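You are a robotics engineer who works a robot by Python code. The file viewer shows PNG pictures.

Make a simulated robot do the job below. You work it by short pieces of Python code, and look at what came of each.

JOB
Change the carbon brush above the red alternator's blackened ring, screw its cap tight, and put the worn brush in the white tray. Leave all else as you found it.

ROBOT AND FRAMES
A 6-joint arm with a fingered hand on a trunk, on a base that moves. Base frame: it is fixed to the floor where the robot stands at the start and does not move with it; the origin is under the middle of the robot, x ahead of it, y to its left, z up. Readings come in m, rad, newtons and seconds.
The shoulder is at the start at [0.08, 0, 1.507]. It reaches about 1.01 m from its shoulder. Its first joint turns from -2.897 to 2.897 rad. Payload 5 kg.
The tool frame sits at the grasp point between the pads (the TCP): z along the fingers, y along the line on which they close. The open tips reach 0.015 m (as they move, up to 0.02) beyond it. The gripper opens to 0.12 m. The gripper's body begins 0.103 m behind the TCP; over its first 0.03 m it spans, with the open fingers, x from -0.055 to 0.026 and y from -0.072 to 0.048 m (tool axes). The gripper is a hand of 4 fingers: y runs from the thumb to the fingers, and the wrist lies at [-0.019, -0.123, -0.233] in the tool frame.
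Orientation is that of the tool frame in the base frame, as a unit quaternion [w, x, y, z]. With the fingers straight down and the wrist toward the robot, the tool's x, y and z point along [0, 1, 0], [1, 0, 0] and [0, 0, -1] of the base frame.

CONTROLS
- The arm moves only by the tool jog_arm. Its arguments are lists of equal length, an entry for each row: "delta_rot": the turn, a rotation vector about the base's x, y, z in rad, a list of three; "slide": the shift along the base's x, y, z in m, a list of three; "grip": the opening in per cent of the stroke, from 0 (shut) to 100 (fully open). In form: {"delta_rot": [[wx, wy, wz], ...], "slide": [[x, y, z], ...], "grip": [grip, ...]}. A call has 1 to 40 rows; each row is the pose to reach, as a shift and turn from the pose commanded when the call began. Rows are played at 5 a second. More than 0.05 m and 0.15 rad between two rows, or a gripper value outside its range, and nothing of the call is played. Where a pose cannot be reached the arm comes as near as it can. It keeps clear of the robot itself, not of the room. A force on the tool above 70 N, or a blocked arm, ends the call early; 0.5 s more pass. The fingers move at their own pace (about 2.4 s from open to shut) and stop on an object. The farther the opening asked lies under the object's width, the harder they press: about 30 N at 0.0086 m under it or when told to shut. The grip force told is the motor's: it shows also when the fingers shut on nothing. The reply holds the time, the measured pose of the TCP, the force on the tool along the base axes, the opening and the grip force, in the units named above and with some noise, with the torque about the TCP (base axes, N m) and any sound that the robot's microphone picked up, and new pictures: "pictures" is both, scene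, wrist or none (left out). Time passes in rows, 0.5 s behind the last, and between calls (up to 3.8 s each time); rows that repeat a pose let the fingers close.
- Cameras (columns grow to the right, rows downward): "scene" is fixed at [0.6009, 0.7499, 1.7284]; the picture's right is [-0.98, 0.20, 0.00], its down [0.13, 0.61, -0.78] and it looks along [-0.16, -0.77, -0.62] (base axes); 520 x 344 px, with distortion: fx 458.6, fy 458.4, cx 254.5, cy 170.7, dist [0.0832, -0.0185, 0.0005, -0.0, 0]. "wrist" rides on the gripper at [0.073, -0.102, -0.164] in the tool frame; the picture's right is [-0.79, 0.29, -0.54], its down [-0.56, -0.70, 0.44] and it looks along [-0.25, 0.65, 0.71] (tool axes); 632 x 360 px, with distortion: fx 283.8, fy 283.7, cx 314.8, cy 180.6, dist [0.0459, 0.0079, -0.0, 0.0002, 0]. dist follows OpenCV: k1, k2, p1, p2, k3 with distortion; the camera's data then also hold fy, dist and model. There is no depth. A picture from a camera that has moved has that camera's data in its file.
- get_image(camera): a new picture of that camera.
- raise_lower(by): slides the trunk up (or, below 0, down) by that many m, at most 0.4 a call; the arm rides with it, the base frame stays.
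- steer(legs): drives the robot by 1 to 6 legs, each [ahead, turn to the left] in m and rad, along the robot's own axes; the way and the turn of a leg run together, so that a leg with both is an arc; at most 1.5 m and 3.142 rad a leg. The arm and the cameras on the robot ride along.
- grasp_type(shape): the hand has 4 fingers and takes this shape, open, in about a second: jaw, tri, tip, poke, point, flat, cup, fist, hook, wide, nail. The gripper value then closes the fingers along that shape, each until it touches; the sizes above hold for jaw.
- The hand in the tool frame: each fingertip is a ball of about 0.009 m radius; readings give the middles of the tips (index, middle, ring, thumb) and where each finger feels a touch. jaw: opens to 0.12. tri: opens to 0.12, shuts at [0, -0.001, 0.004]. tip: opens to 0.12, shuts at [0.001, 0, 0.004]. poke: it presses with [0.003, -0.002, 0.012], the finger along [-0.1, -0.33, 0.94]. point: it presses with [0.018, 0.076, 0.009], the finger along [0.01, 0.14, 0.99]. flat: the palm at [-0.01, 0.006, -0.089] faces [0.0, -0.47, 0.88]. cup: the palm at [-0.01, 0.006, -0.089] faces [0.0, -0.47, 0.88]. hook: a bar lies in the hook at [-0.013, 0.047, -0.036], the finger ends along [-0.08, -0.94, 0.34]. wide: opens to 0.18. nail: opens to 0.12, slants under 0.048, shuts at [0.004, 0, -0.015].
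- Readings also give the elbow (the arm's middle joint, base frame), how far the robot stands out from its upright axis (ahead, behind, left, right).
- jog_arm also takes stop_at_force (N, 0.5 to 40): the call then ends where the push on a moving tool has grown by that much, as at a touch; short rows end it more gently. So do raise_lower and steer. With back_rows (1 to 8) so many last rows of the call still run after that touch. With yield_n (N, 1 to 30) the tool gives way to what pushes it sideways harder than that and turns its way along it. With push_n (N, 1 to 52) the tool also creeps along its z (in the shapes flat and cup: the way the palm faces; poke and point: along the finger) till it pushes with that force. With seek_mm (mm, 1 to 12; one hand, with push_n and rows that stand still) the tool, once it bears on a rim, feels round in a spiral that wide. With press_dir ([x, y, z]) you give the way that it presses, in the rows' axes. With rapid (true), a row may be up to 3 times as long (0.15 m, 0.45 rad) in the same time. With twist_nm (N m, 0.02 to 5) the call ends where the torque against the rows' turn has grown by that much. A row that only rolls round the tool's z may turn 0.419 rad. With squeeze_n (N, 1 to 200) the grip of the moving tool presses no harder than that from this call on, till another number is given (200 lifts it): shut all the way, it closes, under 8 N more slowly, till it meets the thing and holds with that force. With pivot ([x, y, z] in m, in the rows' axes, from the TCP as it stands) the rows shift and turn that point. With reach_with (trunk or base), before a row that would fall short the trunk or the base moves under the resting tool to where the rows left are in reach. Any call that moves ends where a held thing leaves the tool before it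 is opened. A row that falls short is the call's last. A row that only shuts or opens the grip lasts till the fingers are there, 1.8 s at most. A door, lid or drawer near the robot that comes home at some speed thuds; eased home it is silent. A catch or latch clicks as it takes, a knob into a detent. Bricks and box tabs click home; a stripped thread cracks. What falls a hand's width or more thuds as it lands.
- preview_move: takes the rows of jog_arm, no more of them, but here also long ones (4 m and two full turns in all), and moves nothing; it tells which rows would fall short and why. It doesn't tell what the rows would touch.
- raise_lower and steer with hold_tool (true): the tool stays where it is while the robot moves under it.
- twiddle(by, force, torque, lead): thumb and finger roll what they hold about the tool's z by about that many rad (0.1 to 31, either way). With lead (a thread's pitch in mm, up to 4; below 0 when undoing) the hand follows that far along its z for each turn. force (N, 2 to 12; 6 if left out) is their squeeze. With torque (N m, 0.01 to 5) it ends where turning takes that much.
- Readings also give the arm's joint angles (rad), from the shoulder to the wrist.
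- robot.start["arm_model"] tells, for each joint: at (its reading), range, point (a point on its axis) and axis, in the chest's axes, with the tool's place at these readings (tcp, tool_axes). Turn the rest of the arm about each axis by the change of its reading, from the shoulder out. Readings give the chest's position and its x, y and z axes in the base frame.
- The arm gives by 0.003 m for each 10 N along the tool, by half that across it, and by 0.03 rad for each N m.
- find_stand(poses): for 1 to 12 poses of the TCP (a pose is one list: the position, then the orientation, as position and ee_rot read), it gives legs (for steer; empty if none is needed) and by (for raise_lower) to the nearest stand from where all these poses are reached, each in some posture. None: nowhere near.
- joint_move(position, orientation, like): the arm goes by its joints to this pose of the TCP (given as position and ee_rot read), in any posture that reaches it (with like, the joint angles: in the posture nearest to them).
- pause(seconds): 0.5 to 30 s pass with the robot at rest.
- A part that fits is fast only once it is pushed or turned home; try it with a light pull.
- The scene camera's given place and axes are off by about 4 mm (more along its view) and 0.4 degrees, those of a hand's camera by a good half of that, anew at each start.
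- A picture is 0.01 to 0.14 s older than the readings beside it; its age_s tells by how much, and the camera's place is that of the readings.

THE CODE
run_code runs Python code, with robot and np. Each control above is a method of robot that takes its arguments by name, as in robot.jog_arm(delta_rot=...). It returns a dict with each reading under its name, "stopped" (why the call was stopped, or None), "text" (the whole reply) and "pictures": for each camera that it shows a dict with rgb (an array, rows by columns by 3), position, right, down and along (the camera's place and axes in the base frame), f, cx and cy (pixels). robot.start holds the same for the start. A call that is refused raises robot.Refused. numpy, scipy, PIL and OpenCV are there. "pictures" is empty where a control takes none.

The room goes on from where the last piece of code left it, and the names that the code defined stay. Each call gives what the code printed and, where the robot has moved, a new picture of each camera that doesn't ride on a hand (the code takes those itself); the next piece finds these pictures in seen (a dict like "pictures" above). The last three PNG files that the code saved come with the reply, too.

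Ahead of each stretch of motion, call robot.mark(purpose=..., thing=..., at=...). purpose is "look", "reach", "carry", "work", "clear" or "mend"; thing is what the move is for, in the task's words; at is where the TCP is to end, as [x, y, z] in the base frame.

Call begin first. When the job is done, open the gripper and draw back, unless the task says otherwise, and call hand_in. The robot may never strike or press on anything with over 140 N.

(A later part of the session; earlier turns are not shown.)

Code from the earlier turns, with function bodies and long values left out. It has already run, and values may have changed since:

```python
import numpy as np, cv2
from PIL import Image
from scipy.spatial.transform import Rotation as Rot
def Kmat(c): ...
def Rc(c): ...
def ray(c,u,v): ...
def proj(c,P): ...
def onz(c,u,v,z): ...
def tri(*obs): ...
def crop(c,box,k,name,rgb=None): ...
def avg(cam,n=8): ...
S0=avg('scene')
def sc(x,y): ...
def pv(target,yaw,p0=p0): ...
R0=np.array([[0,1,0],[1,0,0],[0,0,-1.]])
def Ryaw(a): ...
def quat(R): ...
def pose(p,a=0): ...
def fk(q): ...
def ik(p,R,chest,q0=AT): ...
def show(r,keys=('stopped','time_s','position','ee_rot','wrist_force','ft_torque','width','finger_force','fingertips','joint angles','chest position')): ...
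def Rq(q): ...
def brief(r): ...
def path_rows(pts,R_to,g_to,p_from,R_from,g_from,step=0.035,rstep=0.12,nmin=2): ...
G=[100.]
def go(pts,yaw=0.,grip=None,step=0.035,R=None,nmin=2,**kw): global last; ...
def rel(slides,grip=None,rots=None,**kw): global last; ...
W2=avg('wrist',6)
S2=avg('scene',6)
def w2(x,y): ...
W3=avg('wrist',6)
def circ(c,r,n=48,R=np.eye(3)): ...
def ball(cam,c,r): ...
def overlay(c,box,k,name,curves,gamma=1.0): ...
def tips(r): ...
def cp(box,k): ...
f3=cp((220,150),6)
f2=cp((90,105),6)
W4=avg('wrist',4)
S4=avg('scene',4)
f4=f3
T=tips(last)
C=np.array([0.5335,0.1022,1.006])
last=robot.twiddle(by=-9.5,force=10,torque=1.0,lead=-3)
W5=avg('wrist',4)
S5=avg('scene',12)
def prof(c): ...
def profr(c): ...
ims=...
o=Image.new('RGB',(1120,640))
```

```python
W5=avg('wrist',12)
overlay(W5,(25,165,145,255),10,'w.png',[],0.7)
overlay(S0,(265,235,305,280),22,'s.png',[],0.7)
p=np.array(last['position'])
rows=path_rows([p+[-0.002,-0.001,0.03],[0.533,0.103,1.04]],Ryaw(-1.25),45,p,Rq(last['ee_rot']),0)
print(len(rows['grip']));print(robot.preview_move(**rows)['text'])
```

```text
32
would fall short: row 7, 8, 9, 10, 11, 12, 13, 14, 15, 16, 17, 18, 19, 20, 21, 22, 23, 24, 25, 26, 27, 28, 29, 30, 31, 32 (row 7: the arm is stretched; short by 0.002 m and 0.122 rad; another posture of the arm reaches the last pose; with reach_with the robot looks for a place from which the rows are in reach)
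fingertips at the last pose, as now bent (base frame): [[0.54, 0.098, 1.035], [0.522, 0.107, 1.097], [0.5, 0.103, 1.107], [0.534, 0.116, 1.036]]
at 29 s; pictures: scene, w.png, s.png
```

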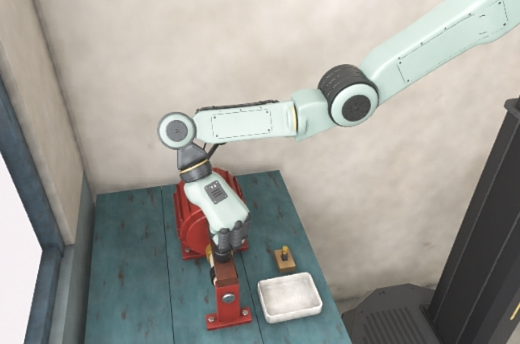

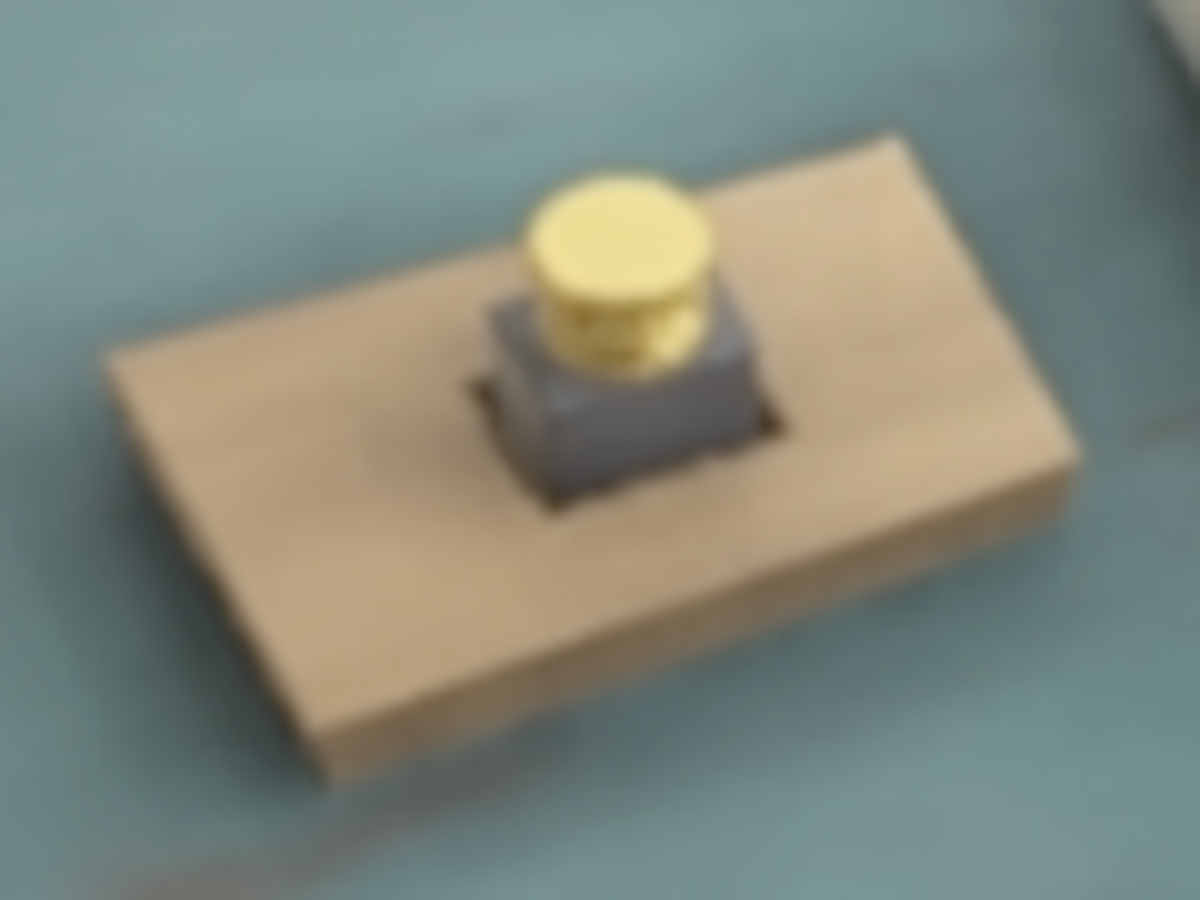

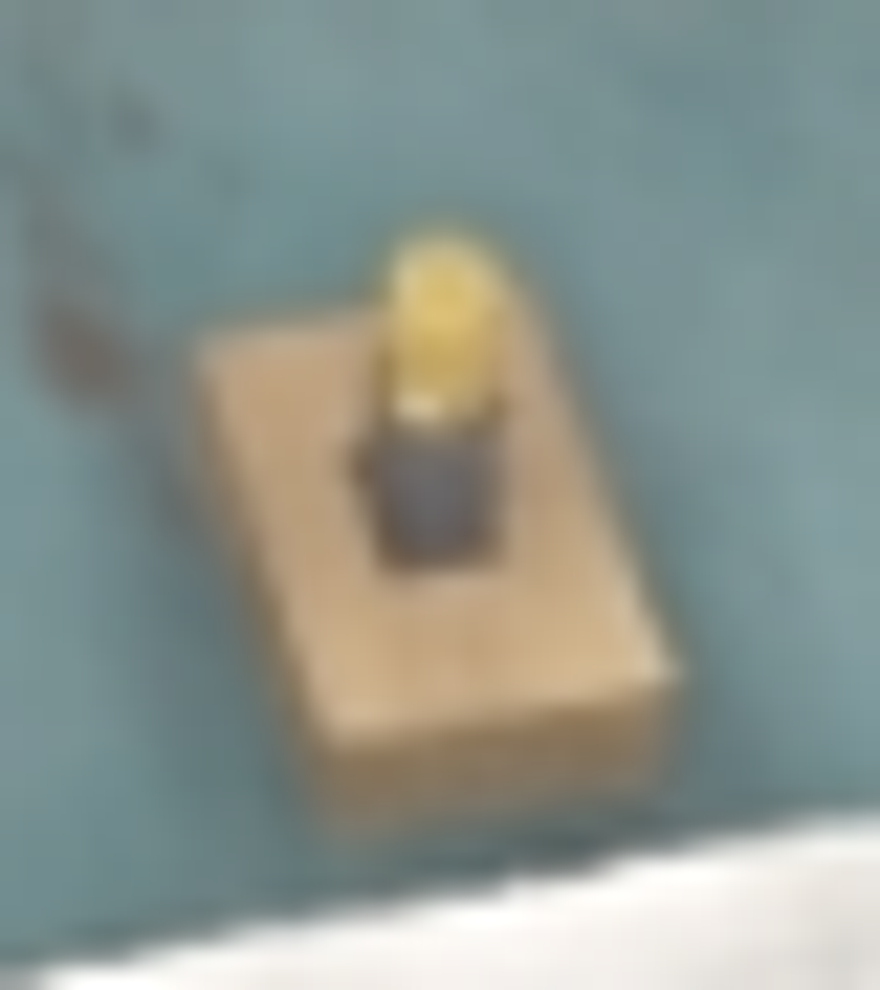

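```python
def yaw_of(R):
    M=R@R0.T; return np.arctan2(M[1,0]-M[0,1],M[0,0]+M[1,1])
def rows_yaw(pts,yaw,g,p0,Rf,step=0.035,rstep=0.12,nmin=2,delay=0.0):
    P=np.array([p0]+[np.array(p,float) for p in pts])
    if len(P)>2:
        for _ in range(3):
            Q=[P[0]]
            for i in range(len(P)-1):
                a,b=P[i],P[i+1];L=np.linalg.norm(b-a);f=min(0.25,0.015/max(L,1e-9))
                if i>0:Q.append(a+f*(b-a))
                if i<len(P)-2:Q.append(b-f*(b-a))
            Q.append(P[-1]);P=np.array(Q)
    s=np.r_[0,np.cumsum(np.linalg.norm(np.diff(P,axis=0),axis=1))]
    y0=yaw_of(Rf); tilt=Rot.from_matrix(Ryaw(y0)@Rf.T).as_rotvec()
    n=int(max(nmin,np.ceil(1.3*s[-1]/step),np.ceil(1.3*abs(yaw-y0)/rstep/(1-delay))))
    t=np.arange(1,n+1)/n; ez=lambda t:0.45*t+0.55*(3*t**2-2*t**3); u=ez(t); v=ez(np.clip((t-delay)/(1-delay),0,1))
    sl=np.array([np.interp(u*s[-1],s,P[:,k]) for k in range(3)]).T-p0
    rots=[(Rot.from_rotvec([0,0,(yaw-y0)*b])*Rot.from_rotvec(tilt*a)).as_rotvec() for a,b in zip(u,v)]
    return dict(delta_rot=[list(map(float,x)) for x in rots],slide=[list(map(float,x)) for x in sl],grip=[float(g)]*n)
p=np.array(last['position'])
r1=rows_yaw([p+[-0.002,-0.001,0.025],[0.533,0.103,1.035]],1.5,0,p,Rq(last['ee_rot']),rstep=0.14)
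print(len(r1['grip']),robot.preview_move(**r1)['text'])
for y in np.arange(-1.6,2.2,0.4):
    q,e=ik(np.array([0.533,0.103,1.0]),Ryaw(y),np.array([-0.16,0.001,1.51]),q0=[-0.17,0.33,0,1.6,-0.1+0.3*y,-1.3,0.16-y]);print(round(y,1),q.round(2),round(e,4))
```

```text
6 every row is in reach
fingertips at the last pose, as now bent (base frame): [[0.532, 0.115, 1.03], [0.545, 0.1, 1.092], [0.566, 0.095, 1.102], [0.53, 0.096, 1.031]]
-1.6 [-0.36  0.72  0.    0.99 -0.63 -1.91  1.81] 0.0
-1.2 [-0.36  0.56  0.    1.26 -0.66 -1.77  1.41] 0.0
-0.8 [-0.33  0.44  0.    1.47 -0.58 -1.6   1.02] 0.0
-0.4 [-0.26  0.36  0.    1.6  -0.38 -1.43  0.61] 0.0
-0.0 [-0.17  0.33  0.    1.64 -0.1  -1.34  0.16] 0.0
0.4 [-0.07  0.36  0.    1.6   0.2  -1.35 -0.31] 0.0
0.8 [-0.    0.44  0.    1.47  0.45 -1.44 -0.75] 0.0
1.2 [ 0.03  0.56  0.    1.27  0.6  -1.59 -1.15] 0.0
1.6 [ 0.03  0.71  0.    1.    0.65 -1.72 -1.53] 0.0
2.0 [ 0.    0.9   0.    0.62  0.59 -1.79 -1.95] 0.0
at 29 s; pictures: scene
```

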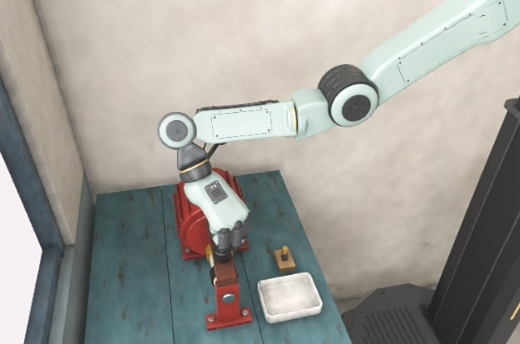

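```python
robot.mark(purpose='mend',thing='cap above the blackened ring',at=[0.533,0.103,1.035])
p=np.array(last['position']);Rf=Rq(last['ee_rot']);y0=yaw_of(Rf)
tilt=Rot.from_matrix(Ryaw(y0)@Rf.T).as_rotvec()
d=np.array([0.533,0.103,1.035])-p
sl=[[-0.002,-0.001,0.008],[-0.001,-0.001,0.02],list(d*[0.6,0.6,1]),list(d)]
ya=[0,-0.03,-0.13,-0.26]
tot=-1.2-y0
t=np.arange(1,14)/13; ya+=list(-0.26+(tot+0.26)*(0.7*t+0.3*(3*t**2-2*t**3)))
sl+= [list(d)]*13
rots=[(Rot.from_rotvec([0,0,a])*Rot.from_rotvec(tilt*min(1,(i+1)/4))).as_rotvec() for i,a in enumerate(ya)]
# keep the rotation vector continuous past pi
def unwrap(rv,a):
    th=np.linalg.norm(rv)
    return rv if abs(a)<=np.pi or rv[2]*a>0 else rv/th*(th-2*np.pi)
rots=[unwrap(r_,a) for r_,a in zip(rots,ya)]
print(np.array(rots)[-4:])
G[0]=0
print(robot.preview_move(slide=[list(map(float,s)) for s in sl],delta_rot=[list(map(float,s)) for s in rots],grip=[0]*len(sl))['text'])
```

```text
[[-0.0194 -0.0104 -2.6864]
 [-0.0218 -0.0087 -2.9153]
 [-0.024  -0.0068 -3.1218]
 [-0.026  -0.0049 -3.3009]]
every row is in reach
fingertips at the last pose, as now bent (base frame): [[0.54, 0.098, 1.03], [0.522, 0.106, 1.092], [0.501, 0.101, 1.102], [0.533, 0.116, 1.031]]
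at 29 s; pictures: scene
```

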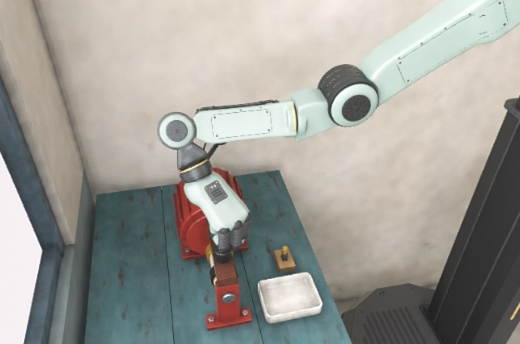

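```python
rel(sl,rots=rots,grip=0)
last=robot.grasp_type(shape='tri'); G[0]=100; brief(last)
print(yaw_of(Rq(last['ee_rot'])),tips(last))
W6=avg('wrist',6); crop(W6,(0,0,632,360),2,'w.png')
```

```text
stopped=stopped in row 3: the held thing left the tool; the commanded pose is now the measured one; time_s=30.4; position=[0.5166, 0.0937, 1.0247]; ee_rot=[-0.002, -0.254, 0.967, -0.002]; wrist_force=[0.8, 0.0, 0.1]; ft_torque=[0.02, 0.0, 0.0]; width=0.0; finger_force=10.3
    fingertips: [[0.0032, 0.0063, 0.0048], [-0.0112, -0.0039, -0.0666], [-0.0327, -0.0069, -0.0748], [0.0025, -0.0074, 0.0038]]
    joint angles: [0.003, 0.848, 0.0, 0.799, 0.59, -1.941, -1.951]
    joints allow a turn about the tool's z of: [3.665, -0.349]
    stopped in row 3: the held thing left the tool; the commanded pose is now the measured one
stopped=None; time_s=31.3; position=[0.5161, 0.0937, 1.0249]; ee_rot=[-0.002, -0.254, 0.967, -0.002]; wrist_force=[1.1, -0.5, -0.6]; ft_torque=[-0.02, 0.0, 0.03]; width=0.1125; finger_force=0.1
    fingertips: [[0.0111, 0.0672, 0.0052], [-0.0111, 0.0637, 0.0045], [-0.0335, -0.0078, -0.0667], [0.0001, -0.0672, 0.003]]
    joint angles: [0.003, 0.848, 0.0, 0.799, 0.59, -1.941, -1.951]
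2.0845273998292475 [[0.4734 0.1467 1.0196]
 [0.4944 0.1546 1.0202]
 [0.5493 0.1037 1.0915]
 [0.549  0.0351 1.0221]]
at 31 s; pictures: scene, w.png
```

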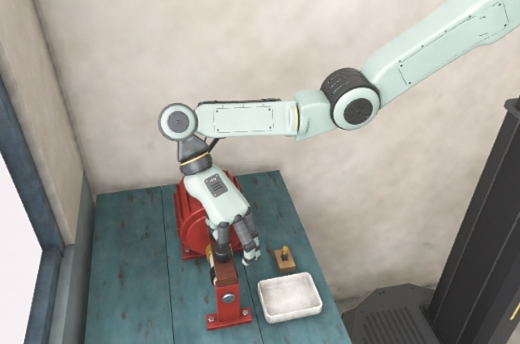

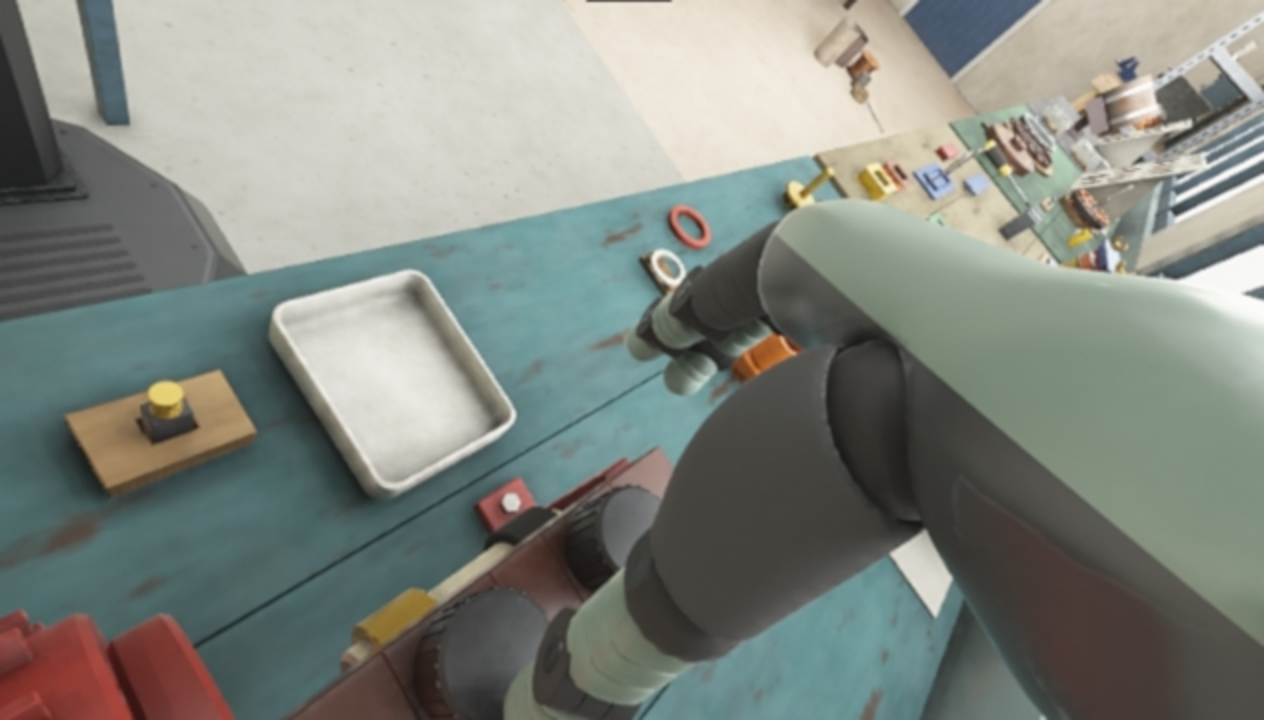

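```python
p=np.array(last['position']);Rf=Rq(last['ee_rot']);y0=yaw_of(Rf)
tilt=Rot.from_matrix(Ryaw(y0)@Rf.T).as_rotvec()
d=np.array([0.533,0.103,1.032])-p
sl=[list(d*[0.3,0.3,0.8]),list(d)]; ya=[-0.08,-0.22]
tot=-1.2-y0
t=np.arange(1,14)/13; ya+=list(-0.22+(tot+0.22)*(0.7*t+0.3*(3*t**2-2*t**3))); sl+=[list(d)]*13
rots=[unwrap((Rot.from_rotvec([0,0,a])*Rot.from_rotvec(tilt*min(1,(i+1)/2))).as_rotvec(),a) for i,a in enumerate(ya)]
rel(sl+[list(d)]*1,rots=rots+[rots[-1]],grip=40)
print(yaw_of(Rq(last['ee_rot'])),tips(last))
W7=avg('wrist',6); crop(W7,(0,0,632,360),2,'w.png'); S7=avg('scene',4); crop(S7,(170,170,290,290),8,'s.png')
```

```text
stopped=None; time_s=34.9; position=[0.5327, 0.1023, 1.0318]; ee_rot=[-0.001, 0.983, 0.184, 0.003]; wrist_force=[0.5, 0.5, 0.3]; ft_torque=[0.03, -0.01, -0.01]; width=0.0486; finger_force=0.1
    fingertips: [[0.0114, 0.0329, 0.0049], [-0.0109, 0.0336, 0.0051], [-0.0326, -0.0092, -0.0652], [-0.0001, -0.0339, 0.0032]]
    joint angles: [-0.367, 0.572, 0.0, 1.335, -0.672, -1.833, 1.363]
    joints allow a turn about the tool's z of: [0.524, -3.491]
-1.2007146773984445 [[0.5553 0.0758 1.0269]
 [0.5347 0.067  1.0266]
 [0.4986 0.0989 1.0968]
 [0.5204 0.1339 1.0286]]
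at 35 s; pictures: scene, w.png, s.png
```

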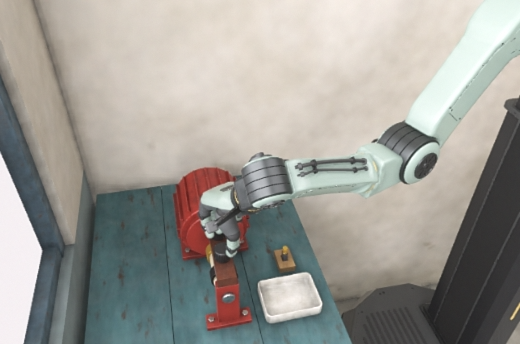

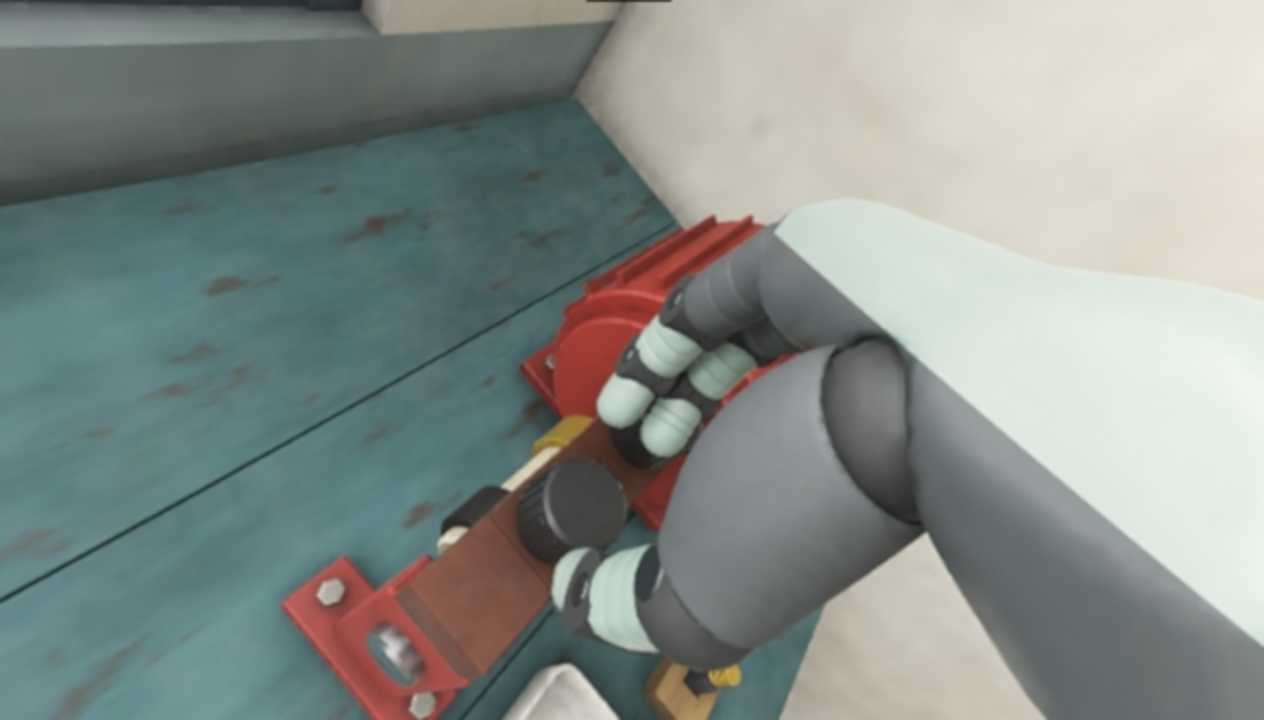

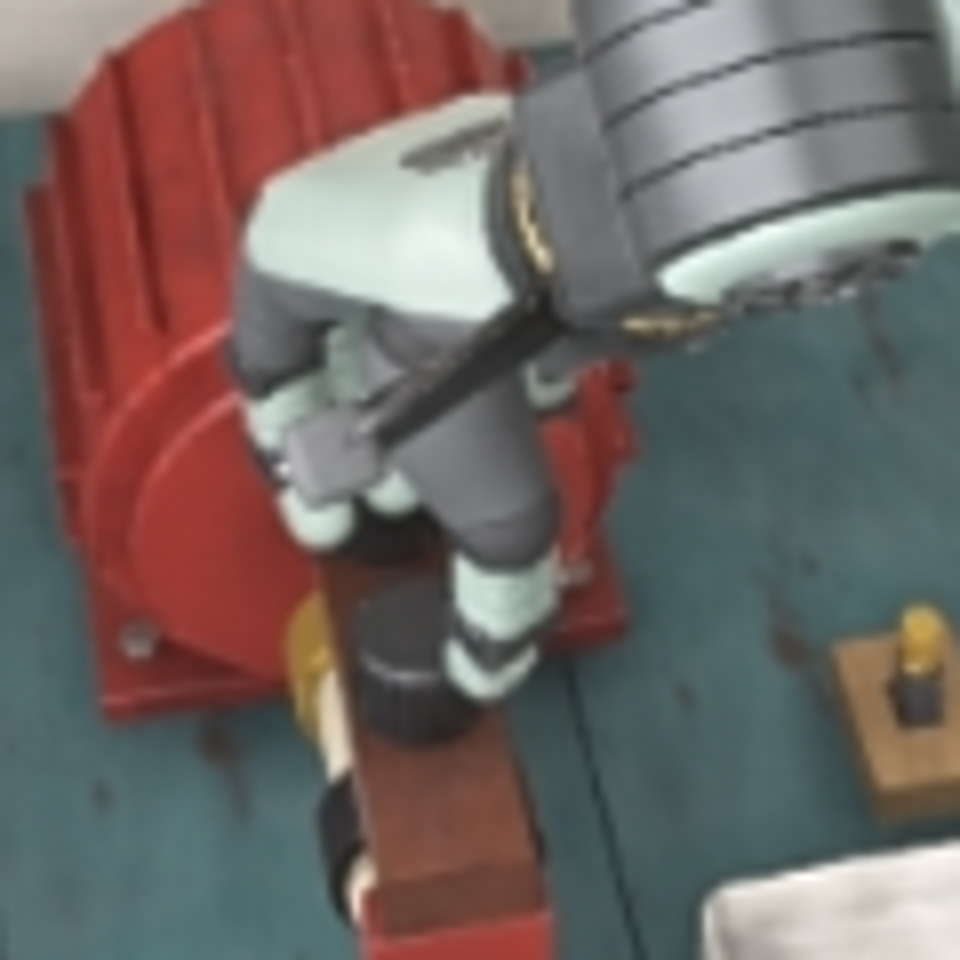

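```python
print(tri((W7,*w2(585,499)),(W2,*f2(713,254)),(W4,*f4(566,532))))
robot.mark(purpose='reach',thing='cap above the blackened ring',at=[0.5327,0.104,0.999])
p=np.array(last['position']); d=np.array([0.5327,0.104,0.999])-p
rel([d*[0.5,0.5,0.15],d*[1,1,0.45],d*[1,1,0.8],d,d],grip=37,stop_at_force=6)
if last['stopped'] is None:
    rel([[0,0,0]]*2,grip=0,squeeze_n=28)
print(tips(last))
```

```text
(array([0.5344, 0.1026, 1.0037]), [0.0005, 0.0008, 0.0012])
stopped=stopped in row 5: the force on the tool changed by as much as was asked; the commanded pose now lies on the row's line, as far along as the tool got; time_s=36.8; position=[0.533, 0.1026, 1.0092]; ee_rot=[0.002, 0.983, 0.185, 0.002]; wrist_force=[0.4, 0.2, -0.1]; ft_torque=[0.0, 0.03, 0.01]; width=0.0464; finger_force=0.0
    fingertips: [[0.0108, 0.0307, 0.0044], [-0.0122, 0.0311, 0.0036], [-0.0326, -0.0092, -0.0652], [0.0004, -0.0328, 0.0034]]
    joint angles: [-0.37, 0.565, 0.0, 1.281, -0.668, -1.782, 1.4]
    joints allow a turn about the tool's z of: [0.873, -3.316]
    stopped in row 5: the force on the tool changed by as much as was asked; the commanded pose now lies on the row's line, as far along as the tool got
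[[0.5542 0.0779 1.005 ]
 [0.533  0.0692 1.0057]
 [0.499  0.0995 1.0743]
 [0.5215 0.1333 1.0056]]
at 37 s; pictures: scene
```

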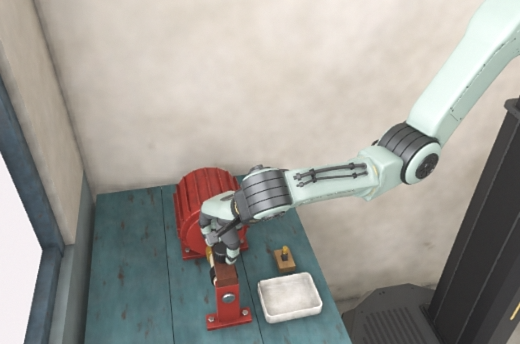

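```python
W8=avg('wrist',6); S8=avg('scene',4); T=tips(last)
C=np.array([0.5335,0.1028,1.006]);C2=np.array([0.5335,0.038,1.006])
overlay(W8,(240,150,400,320),7,'w.png',[circ(C,0.0175),circ(C2,0.0175),ball(W8,T[0],0.009),ball(W8,T[1],0.009),ball(W8,T[3],0.009)],0.6)
crop(S8,(180,190,270,290),10,'s.png')
```

```text
at 37 s; pictures: w.png, s.png
```

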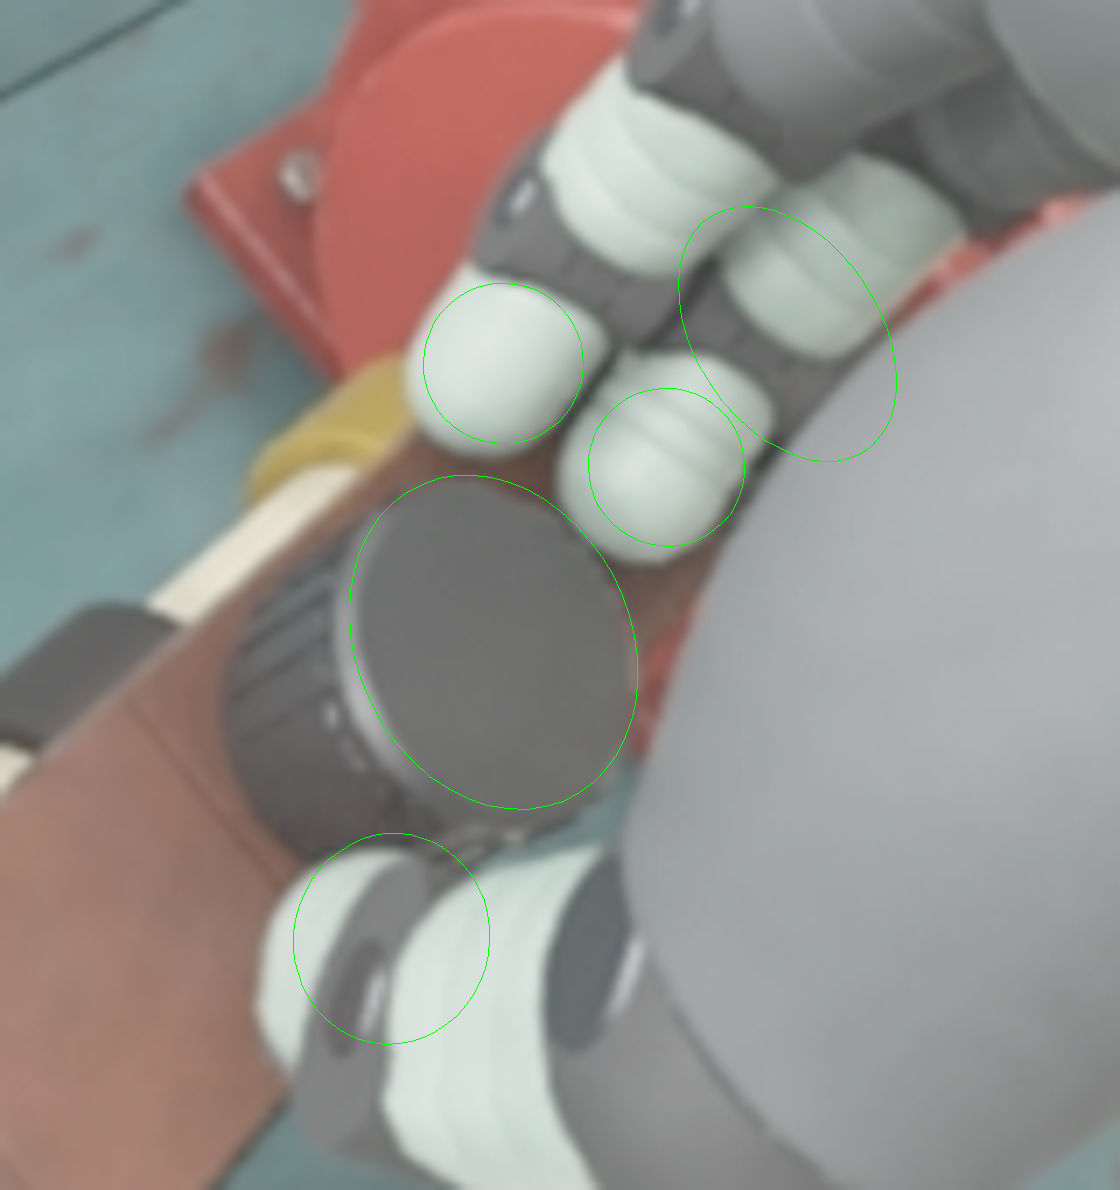

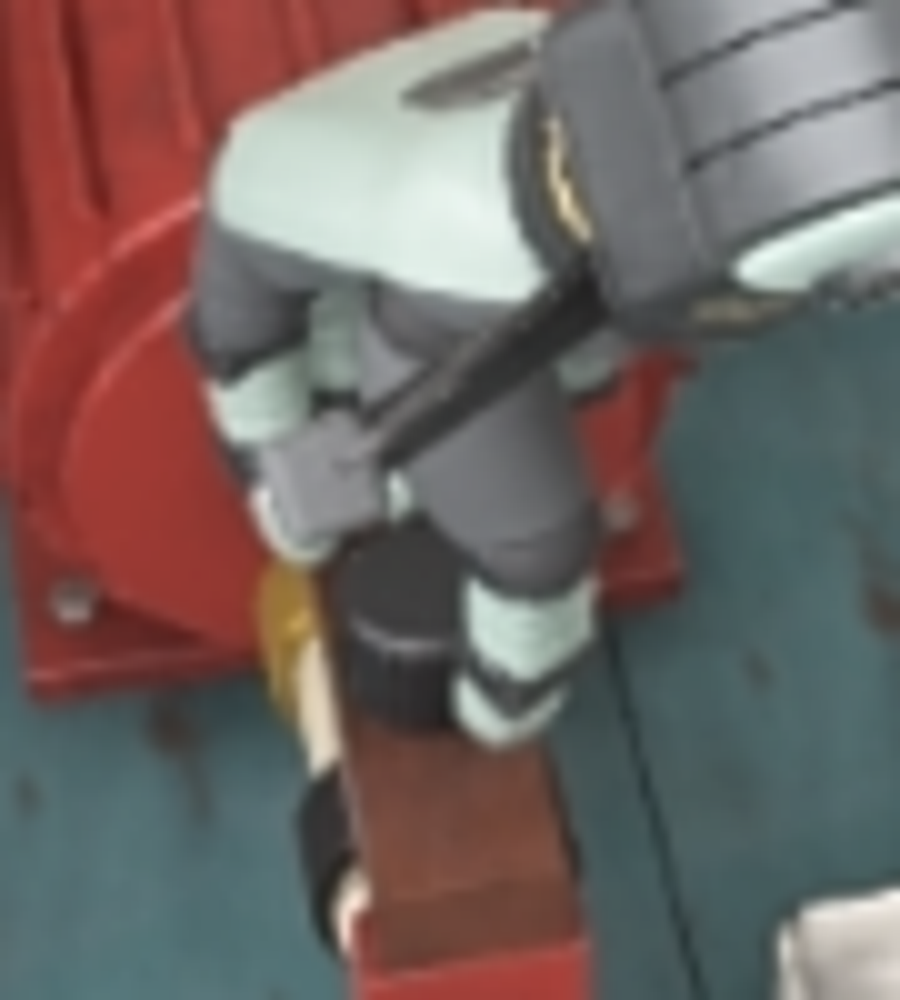

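```python
p=np.array(last['position']); y0=yaw_of(Rq(last['ee_rot']))
ty=lambda a:np.array([np.cos(a),np.sin(a),0.])
tgt=np.array([0.5335,0.103,1.001])-0.0015*ty(-0.75); d=tgt-p; dy=-0.75-y0
rel([d*[0.3,0.3,0],d*[0.6,0.6,0],d*[1,1,0.1],d*[1,1,0.5],d],rots=[[0,0,dy*k] for k in (0.28,0.58,0.88,1,1)],grip=37,stop_at_force=6)
if last['stopped'] is None:
    rel([[0,0,0]]*2,grip=0,squeeze_n=28)
print(tips(last),yaw_of(Rq(last['ee_rot'])))
```

```text
stopped=None; time_s=38.3; position=[0.5327, 0.1045, 1.001]; ee_rot=[0.001, 0.917, 0.4, 0.004]; wrist_force=[-0.5, -0.3, -0.1]; ft_torque=[0.04, 0.02, -0.02]; width=0.0464; finger_force=0.0
    fingertips: [[0.0108, 0.0307, 0.0044], [-0.0122, 0.0311, 0.0036], [-0.0326, -0.0092, -0.0652], [0.0004, -0.0328, 0.0034]]
    joint angles: [-0.332, 0.424, 0.0, 1.491, -0.562, -1.566, 0.981]
    joints allow a turn about the tool's z of: [1.396, -2.793]
stopped=None; time_s=40.0; position=[0.5331, 0.105, 1.0008]; ee_rot=[0.001, 0.917, 0.399, 0.003]; wrist_force=[0.9, 0.2, 0.4]; ft_torque=[0.0, 0.0, -0.01]; width=0.0318; finger_force=20.6
    mean force: [0.45, -0.01, 0.22]
    fingertips: [[0.0121, 0.0233, 0.0042], [-0.0125, 0.0257, 0.0042], [-0.0331, -0.0084, -0.0705], [0.0003, -0.0221, 0.003]]
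    touch: [[0.0084, 0.0176, 0.0038], [-0.0092, 0.0185, 0.0046], -, [-0.0007, -0.0154, 0.0034]]
    joint angles: [-0.333, 0.426, 0.0, 1.489, -0.562, -1.566, 0.983]
    joints allow a turn about the tool's z of: [1.396, -2.793]
[[0.5584 0.098  0.9968]
 [0.5434 0.0783 0.9966]
 [0.5039 0.0865 1.0711]
 [0.5172 0.1203 0.9977]] -0.7499834542667373
at 40 s; pictures: scene
```

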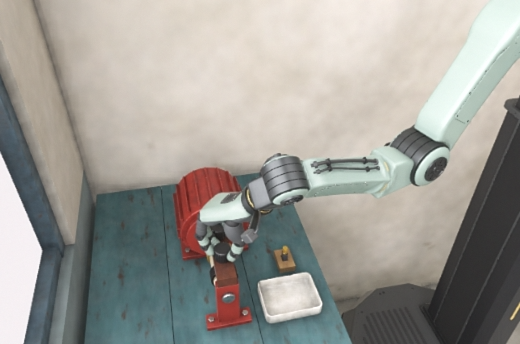

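```python
def circ3(P):
    P=np.array(P)[:,:2];A=np.c_[2*P,np.ones(len(P))];s=np.linalg.lstsq(A,(P**2).sum(1),rcond=None)[0];return s[:2],np.sqrt(s[2]+s[:2]@s[:2])
print(last['touch'])
c,rr=circ3([[0.0084,0.0176],[-0.0092,0.0185],[-0.0007,-0.0154]]);print(c,rr)
piv=Rq(last['ee_rot'])@np.array([c[0],c[1],0]); CAP=np.array(last['position'])+piv; print(CAP)
def turn(da,dz=0.,piv=None,rs=0.14,hold=0,**kw):
    n=int(np.ceil(abs(da)/rs*1.1)); t=np.arange(1,n+1)/n; u=0.8*t+0.2*(3*t**2-2*t**3); u=np.r_[u,[1]*hold]
    if piv is not None: kw['pivot']=[float(x) for x in piv]
    return rel([[0,0,dz*x] for x in u],rots=[[0,0,da*x] for x in u],**kw)
robot.mark(purpose='work',thing='cap above the blackened ring',at=[0.534,0.1025,1.002])
turn(1.8,0.0008,piv,twist_nm=1.5,hold=1)
print(tips(last),yaw_of(Rq(last['ee_rot'])))
W9=avg('wrist',4); S9=avg('scene',8); crop(W9,(220,150,420,340),5,'w.png'); crop(S9,(180,190,270,290),8,'s.png');print(prof(S9).round(0))
```

```text
[[0.0084, 0.0176, 0.0038], [-0.0092, 0.0185, 0.0046], None, [-0.0007, -0.0154, 0.0034]]
[-0.0012  0.0025] 0.01789822893024389
[0.5341 0.1024 1.0008]
stopped=None; time_s=43.4; position=[0.5299, 0.1022, 1.0008]; ee_rot=[-0.002, 0.255, 0.967, 0.004]; wrist_force=[-3.8, -0.8, 0.1]; ft_torque=[0.01, 0.03, -0.05]; width=0.0265; finger_force=28.0
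    fingertips: [[0.012, 0.0217, 0.0047], [-0.0123, 0.0252, 0.0033], [-0.0329, -0.0053, -0.0779], [0.0015, -0.0221, 0.0026]]
    touch: [[0.0094, 0.0168, 0.0047], [-0.0091, 0.0192, 0.0038], -, [-0.0008, -0.0149, 0.0031]]
    joint angles: [0.03, 0.504, 0.0, 1.363, 0.567, -1.536, -1.007]
    joints allow a turn about the tool's z of: [3.142, -1.047]
[[0.5302 0.127  0.9963]
 [0.553  0.1181 0.9976]
 [0.5561 0.0807 1.0785]
 [0.5177 0.0837 0.9981]] 1.055130981631166
[129. 130. 127. 126. 124. 118. 103. 104.  97.  79.  95. 180. 175. 172.
 159.  88.  62.  59.  51.  49.  54.  56.]
at 43 s; pictures: scene, w.png, s.png
```

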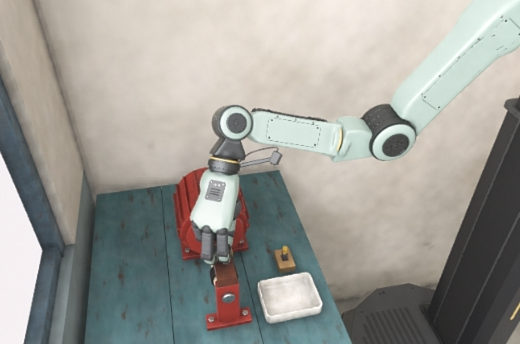

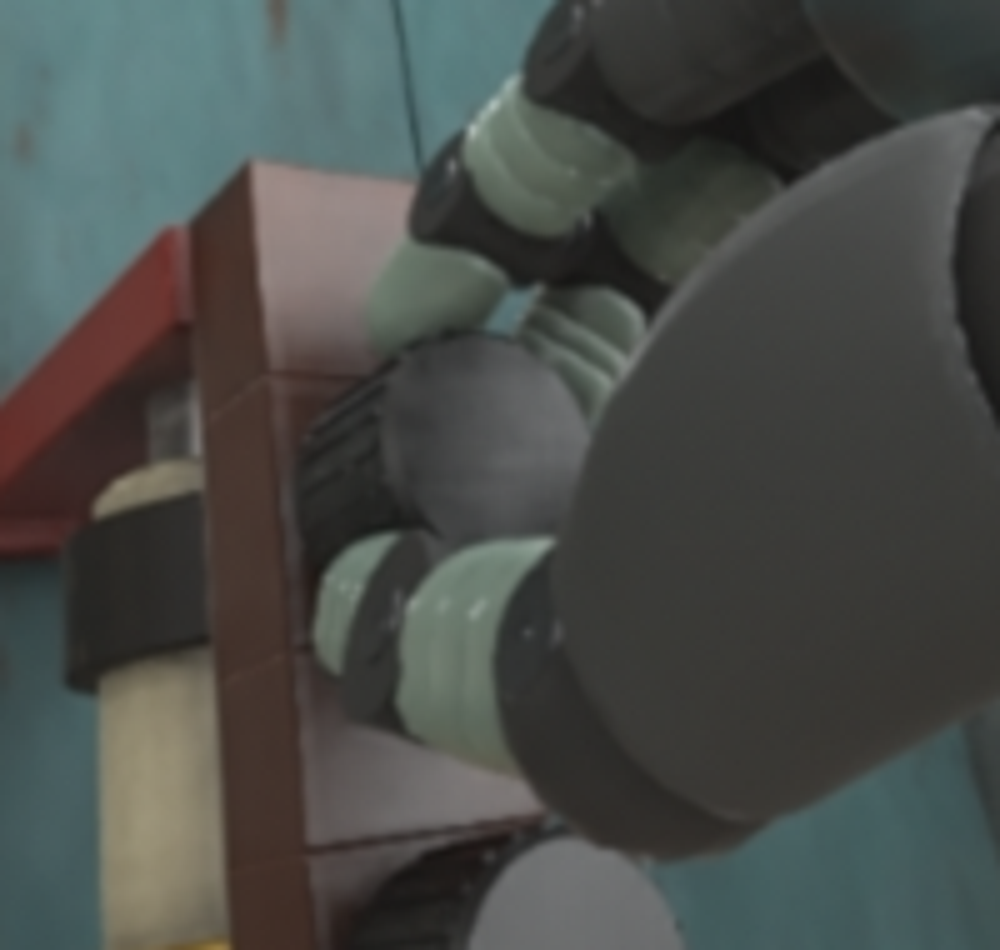

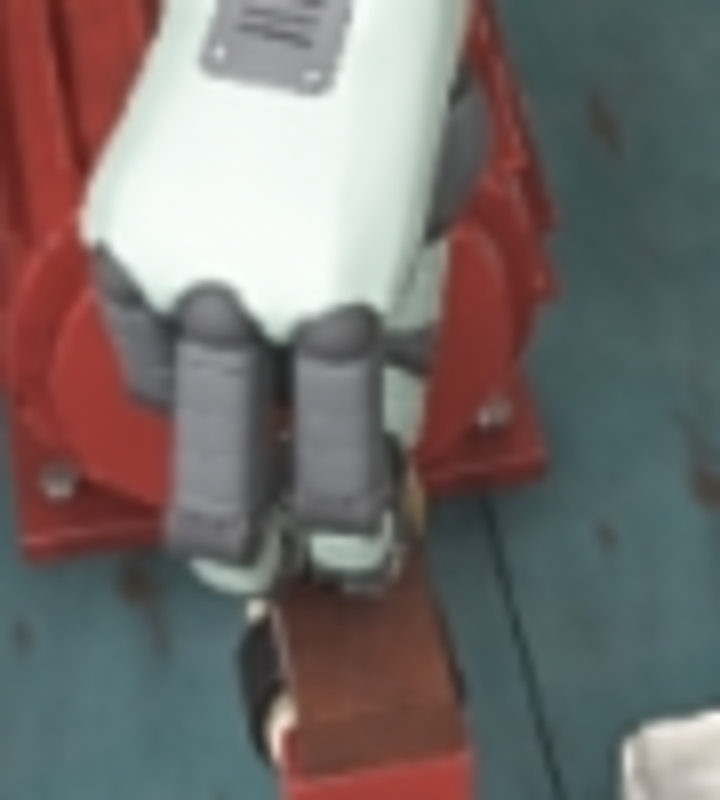

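```python
def capc(r):
    t=[x for x in r['touch'] if x is not None]
    c,rr=circ3(t); return np.array([c[0],c[1],0.]),rr
CAP=np.array([0.5332,0.103])
OFF=np.array([-0.001,0.0025,0])
def regrip(yaw,z,sq,open_=37):
    p=np.array(last['position']); y0=yaw_of(Rq(last['ee_rot'])); da=yaw-y0
    tgt=np.r_[CAP,z]-Ryaw(yaw)@OFF; d=tgt-p
    s=np.sign(da); n=int(np.ceil((abs(da)-0.26)/0.3))
    ya=[0,0.13*s]+list(0.13*s+(da-0.26*s)*np.arange(1,n+1)/n)+[da,da]
    mid=np.r_[CAP,z]-p
    sl=[0*d,mid]+[mid]*n+[d,d]
    global G
    rows=dict(slide=[list(map(float,x)) for x in sl+[d]],delta_rot=[[0,0,float(a)] for a in ya+[da]],grip=[open_]*len(sl)+[0])
    r=robot.jog_arm(**rows,squeeze_n=sq); G[0]=0; brief(r); return r
last=regrip(-0.75,1.002,14)
c,rr=capc(last); print(c,rr,np.array(last['position'])+Rq(last['ee_rot'])@c)
```

```text
stopped=None; time_s=48.1; position=[0.5338, 0.1034, 1.0023]; ee_rot=[0.005, 0.917, 0.398, 0.004]; wrist_force=[2.0, -0.9, 0.5]; ft_torque=[-0.03, -0.03, -0.04]; width=0.0273; finger_force=14.0
    mean force: [0.79, -0.78, 0.26]
    fingertips: [[0.0125, 0.0206, 0.005], [-0.0114, 0.0239, 0.0045], [-0.0335, -0.0093, -0.0715], [0.0001, -0.0244, 0.0032]]
    touch: [[0.009, 0.0159, 0.0048], [-0.009, 0.0161, 0.0054], -, [-0.0012, -0.0179, 0.0025]]
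    joint angles: [-0.333, 0.429, 0.0, 1.491, -0.567, -1.571, 0.983]
    joints allow a turn about the tool's z of: [1.396, -2.793]
[-0.0002  0.0002  0.    ] 0.018158740753664998 [0.5338 0.1031 1.0023]
at 48 s; pictures: scene
```

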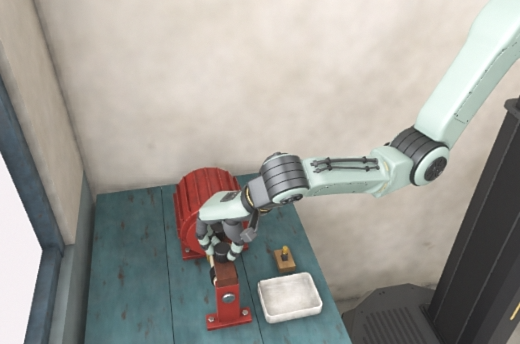

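```python
def stroke(da,**kw):
    c,rr=capc(last); piv=Rq(last['ee_rot'])@c
    if np.linalg.norm(piv)<0.0012: r=turn(da,0,None,rs=0.22,**kw)
    else: r=turn(da,0,piv,rs=0.14,**kw)
    try:
        c,rr=capc(last); print('cap at',np.array(last['position'])+Rq(last['ee_rot'])@c,c,rr,'yaw',yaw_of(Rq(last['ee_rot'])))
    except Exception as e: print(e)
stroke(1.8,push_n=2.5,press_dir=[0,0,1])
W9=avg('wrist',4); crop(W9,(220,150,420,340),5,'w.png')
```

```text
stopped=None; time_s=50.5; position=[0.5327, 0.1018, 1.0053]; ee_rot=[-0.002, 0.257, 0.967, -0.001]; wrist_force=[-1.4, -3.4, -3.4]; ft_torque=[-0.03, 0.02, -0.05]; width=0.0255; finger_force=14.2
    fingertips: [[0.0119, 0.019, 0.005], [-0.0116, 0.0213, 0.0042], [-0.0336, -0.0054, -0.0785], [0.0009, -0.0269, 0.0045]]
    touch: [[0.0089, 0.0144, 0.0038], [-0.0079, 0.0159, 0.0042], -, [0.0002, -0.0187, 0.004]]
    joint angles: [0.021, 0.511, 0.0, 1.361, 0.559, -1.536, -0.997]
    joints allow a turn about the tool's z of: [3.142, -1.047]
cap at [0.5331 0.1007 1.0053] [-0.0009 -0.0007  0.    ] 0.0180213876093232 yaw 1.051265398571537
at 50 s; pictures: scene, w.png
```

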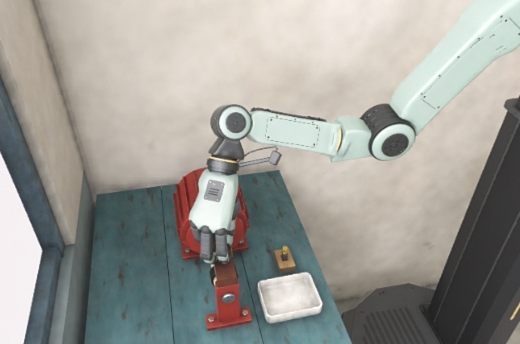

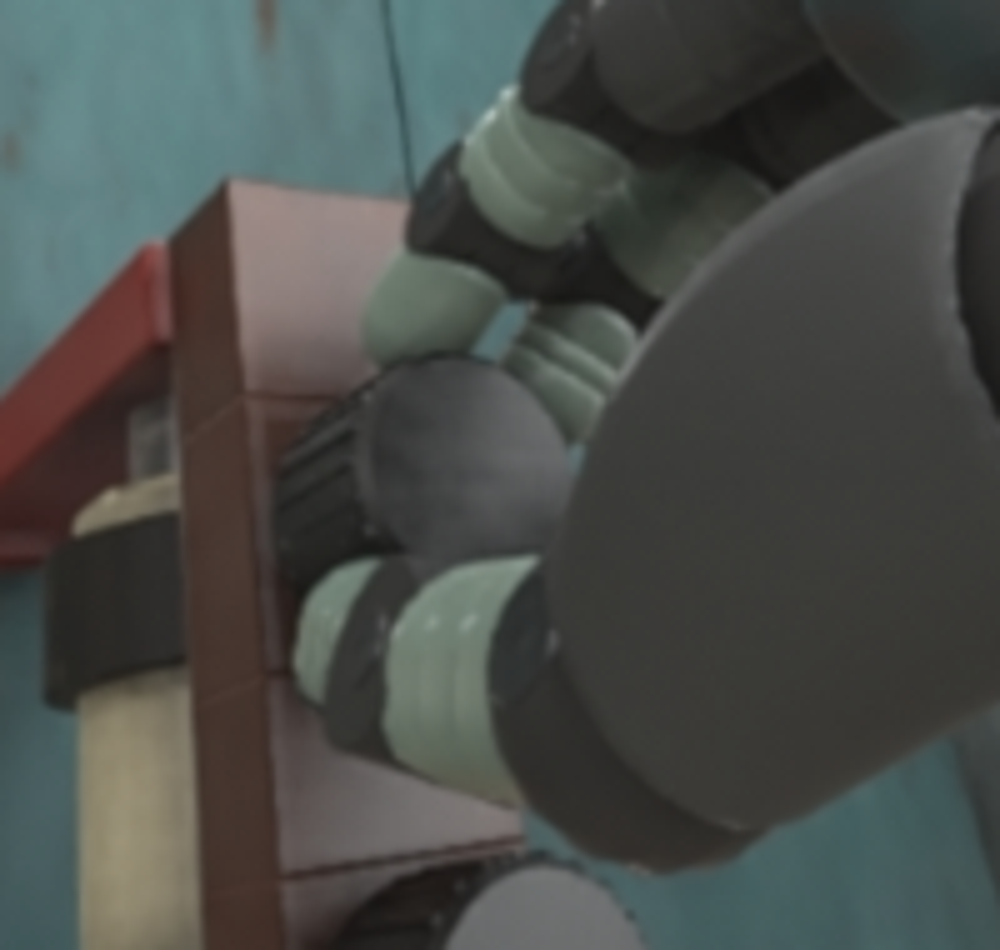

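```python
OFF=np.array([-0.0005,0.001,0]);CAP=np.array([0.5335,0.1025])
last=regrip(-0.75,1.002,14)
c,rr=capc(last); print(c,rr,np.array(last['position'])+Rq(last['ee_rot'])@c)
stroke(1.8,push_n=2.0,press_dir=[0,0,1])
W9=avg('wrist',4); crop(W9,(220,150,420,340),5,'w.png')
```

```text
stopped=None; time_s=55.6; position=[0.5345, 0.1056, 1.0016]; ee_rot=[0.002, 0.919, 0.394, 0.005]; wrist_force=[2.0, -1.0, -0.2]; ft_torque=[0.02, -0.03, -0.01]; width=0.0263; finger_force=13.9
    mean force: [1.23, -0.82, -0.03]
    fingertips: [[0.0121, 0.0205, 0.0066], [-0.0122, 0.026, 0.0046], [-0.0327, -0.0081, -0.0717], [0.0001, -0.0234, 0.0029]]
    touch: [[0.0065, 0.0158, 0.0062], [-0.0094, 0.0188, 0.0045], -, [-0.0019, -0.0161, 0.0023]]
    joint angles: [-0.335, 0.431, 0.0, 1.484, -0.565, -1.569, 0.995]
    joints allow a turn about the tool's z of: [1.396, -2.793]
[-0.0044  0.0016  0.    ] 0.017893459521650945 [0.5326 0.1013 1.0016]
stopped=None; time_s=59.1; position=[0.5291, 0.1034, 1.0016]; ee_rot=[0.0, 0.258, 0.966, 0.002]; wrist_force=[2.0, -1.0, -1.4]; ft_torque=[0.05, -0.02, 0.0]; width=0.0268; finger_force=14.1
    fingertips: [[0.0119, 0.0185, 0.0053], [-0.013, 0.0256, 0.0044], [-0.033, -0.0058, -0.0779], [0.0001, -0.0234, 0.0029]]
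    touch: [[0.007, 0.0154, 0.0056], [-0.0103, 0.0185, 0.0052], -, [-0.0023, -0.0163, 0.0031]]
    joint angles: [0.024, 0.492, 0.0, 1.388, 0.56, -1.538, -0.993]
    joints allow a turn about the tool's z of: [3.142, -1.222]
cap at [0.5337 0.1025 1.0016] [-0.0044  0.0015  0.    ] 0.017958598483832074 yaw 1.0488184470882367
at 59 s; pictures: scene, w.png
```

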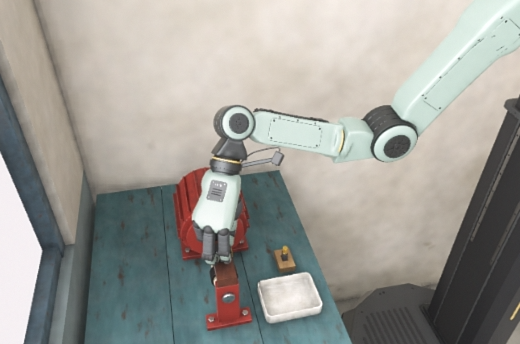

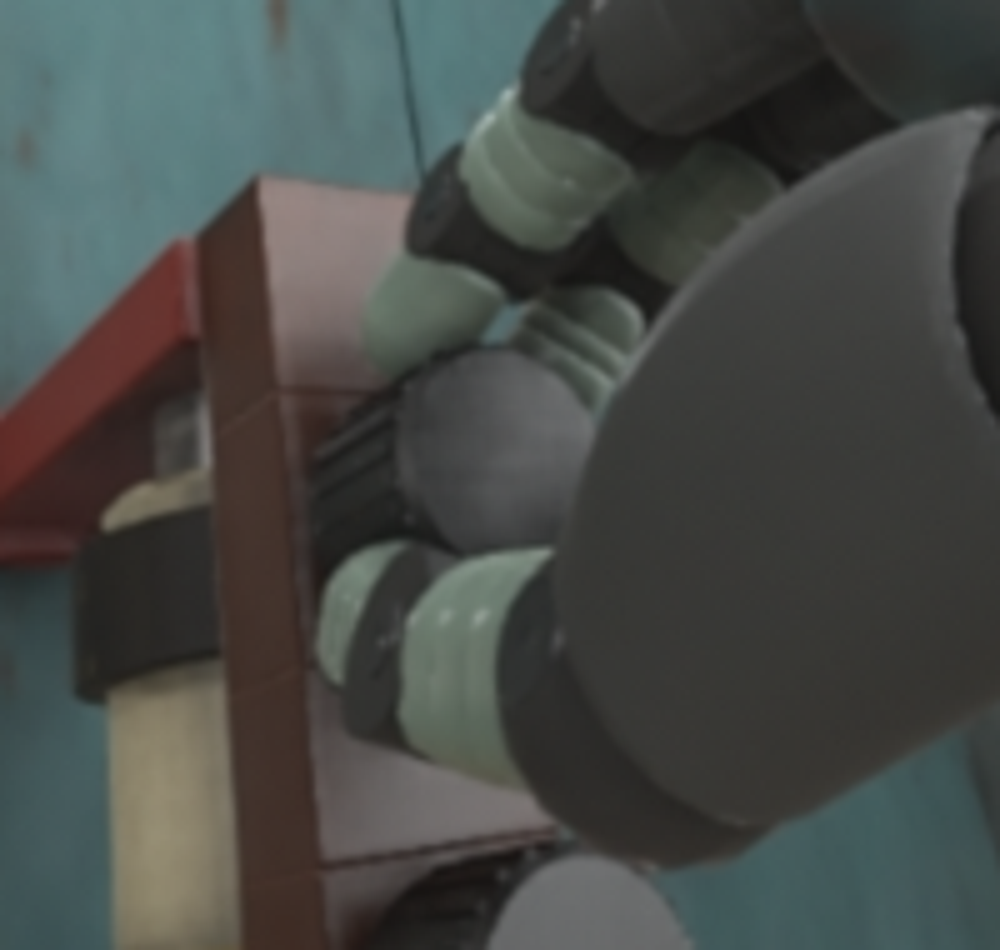

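```python
W9=avg('wrist',10)
bar=np.array([[0.5125,0.159,0.979],[0.553,0.159,0.979],[0.553,0.0,0.979],[0.5125,0.0,0.979],[0.5125,0.159,0.979]])
C=np.array([0.533,0.1028,1.006])
overlay(W9,(250,175,370,345),7,'w.png',[circ(C,0.0175),circ(C-[0,0,0.025],0.0175),circ(C-[0,0.0645,0],0.0175),bar],0.55)
```

```text
at 59 s; pictures: w.png
```

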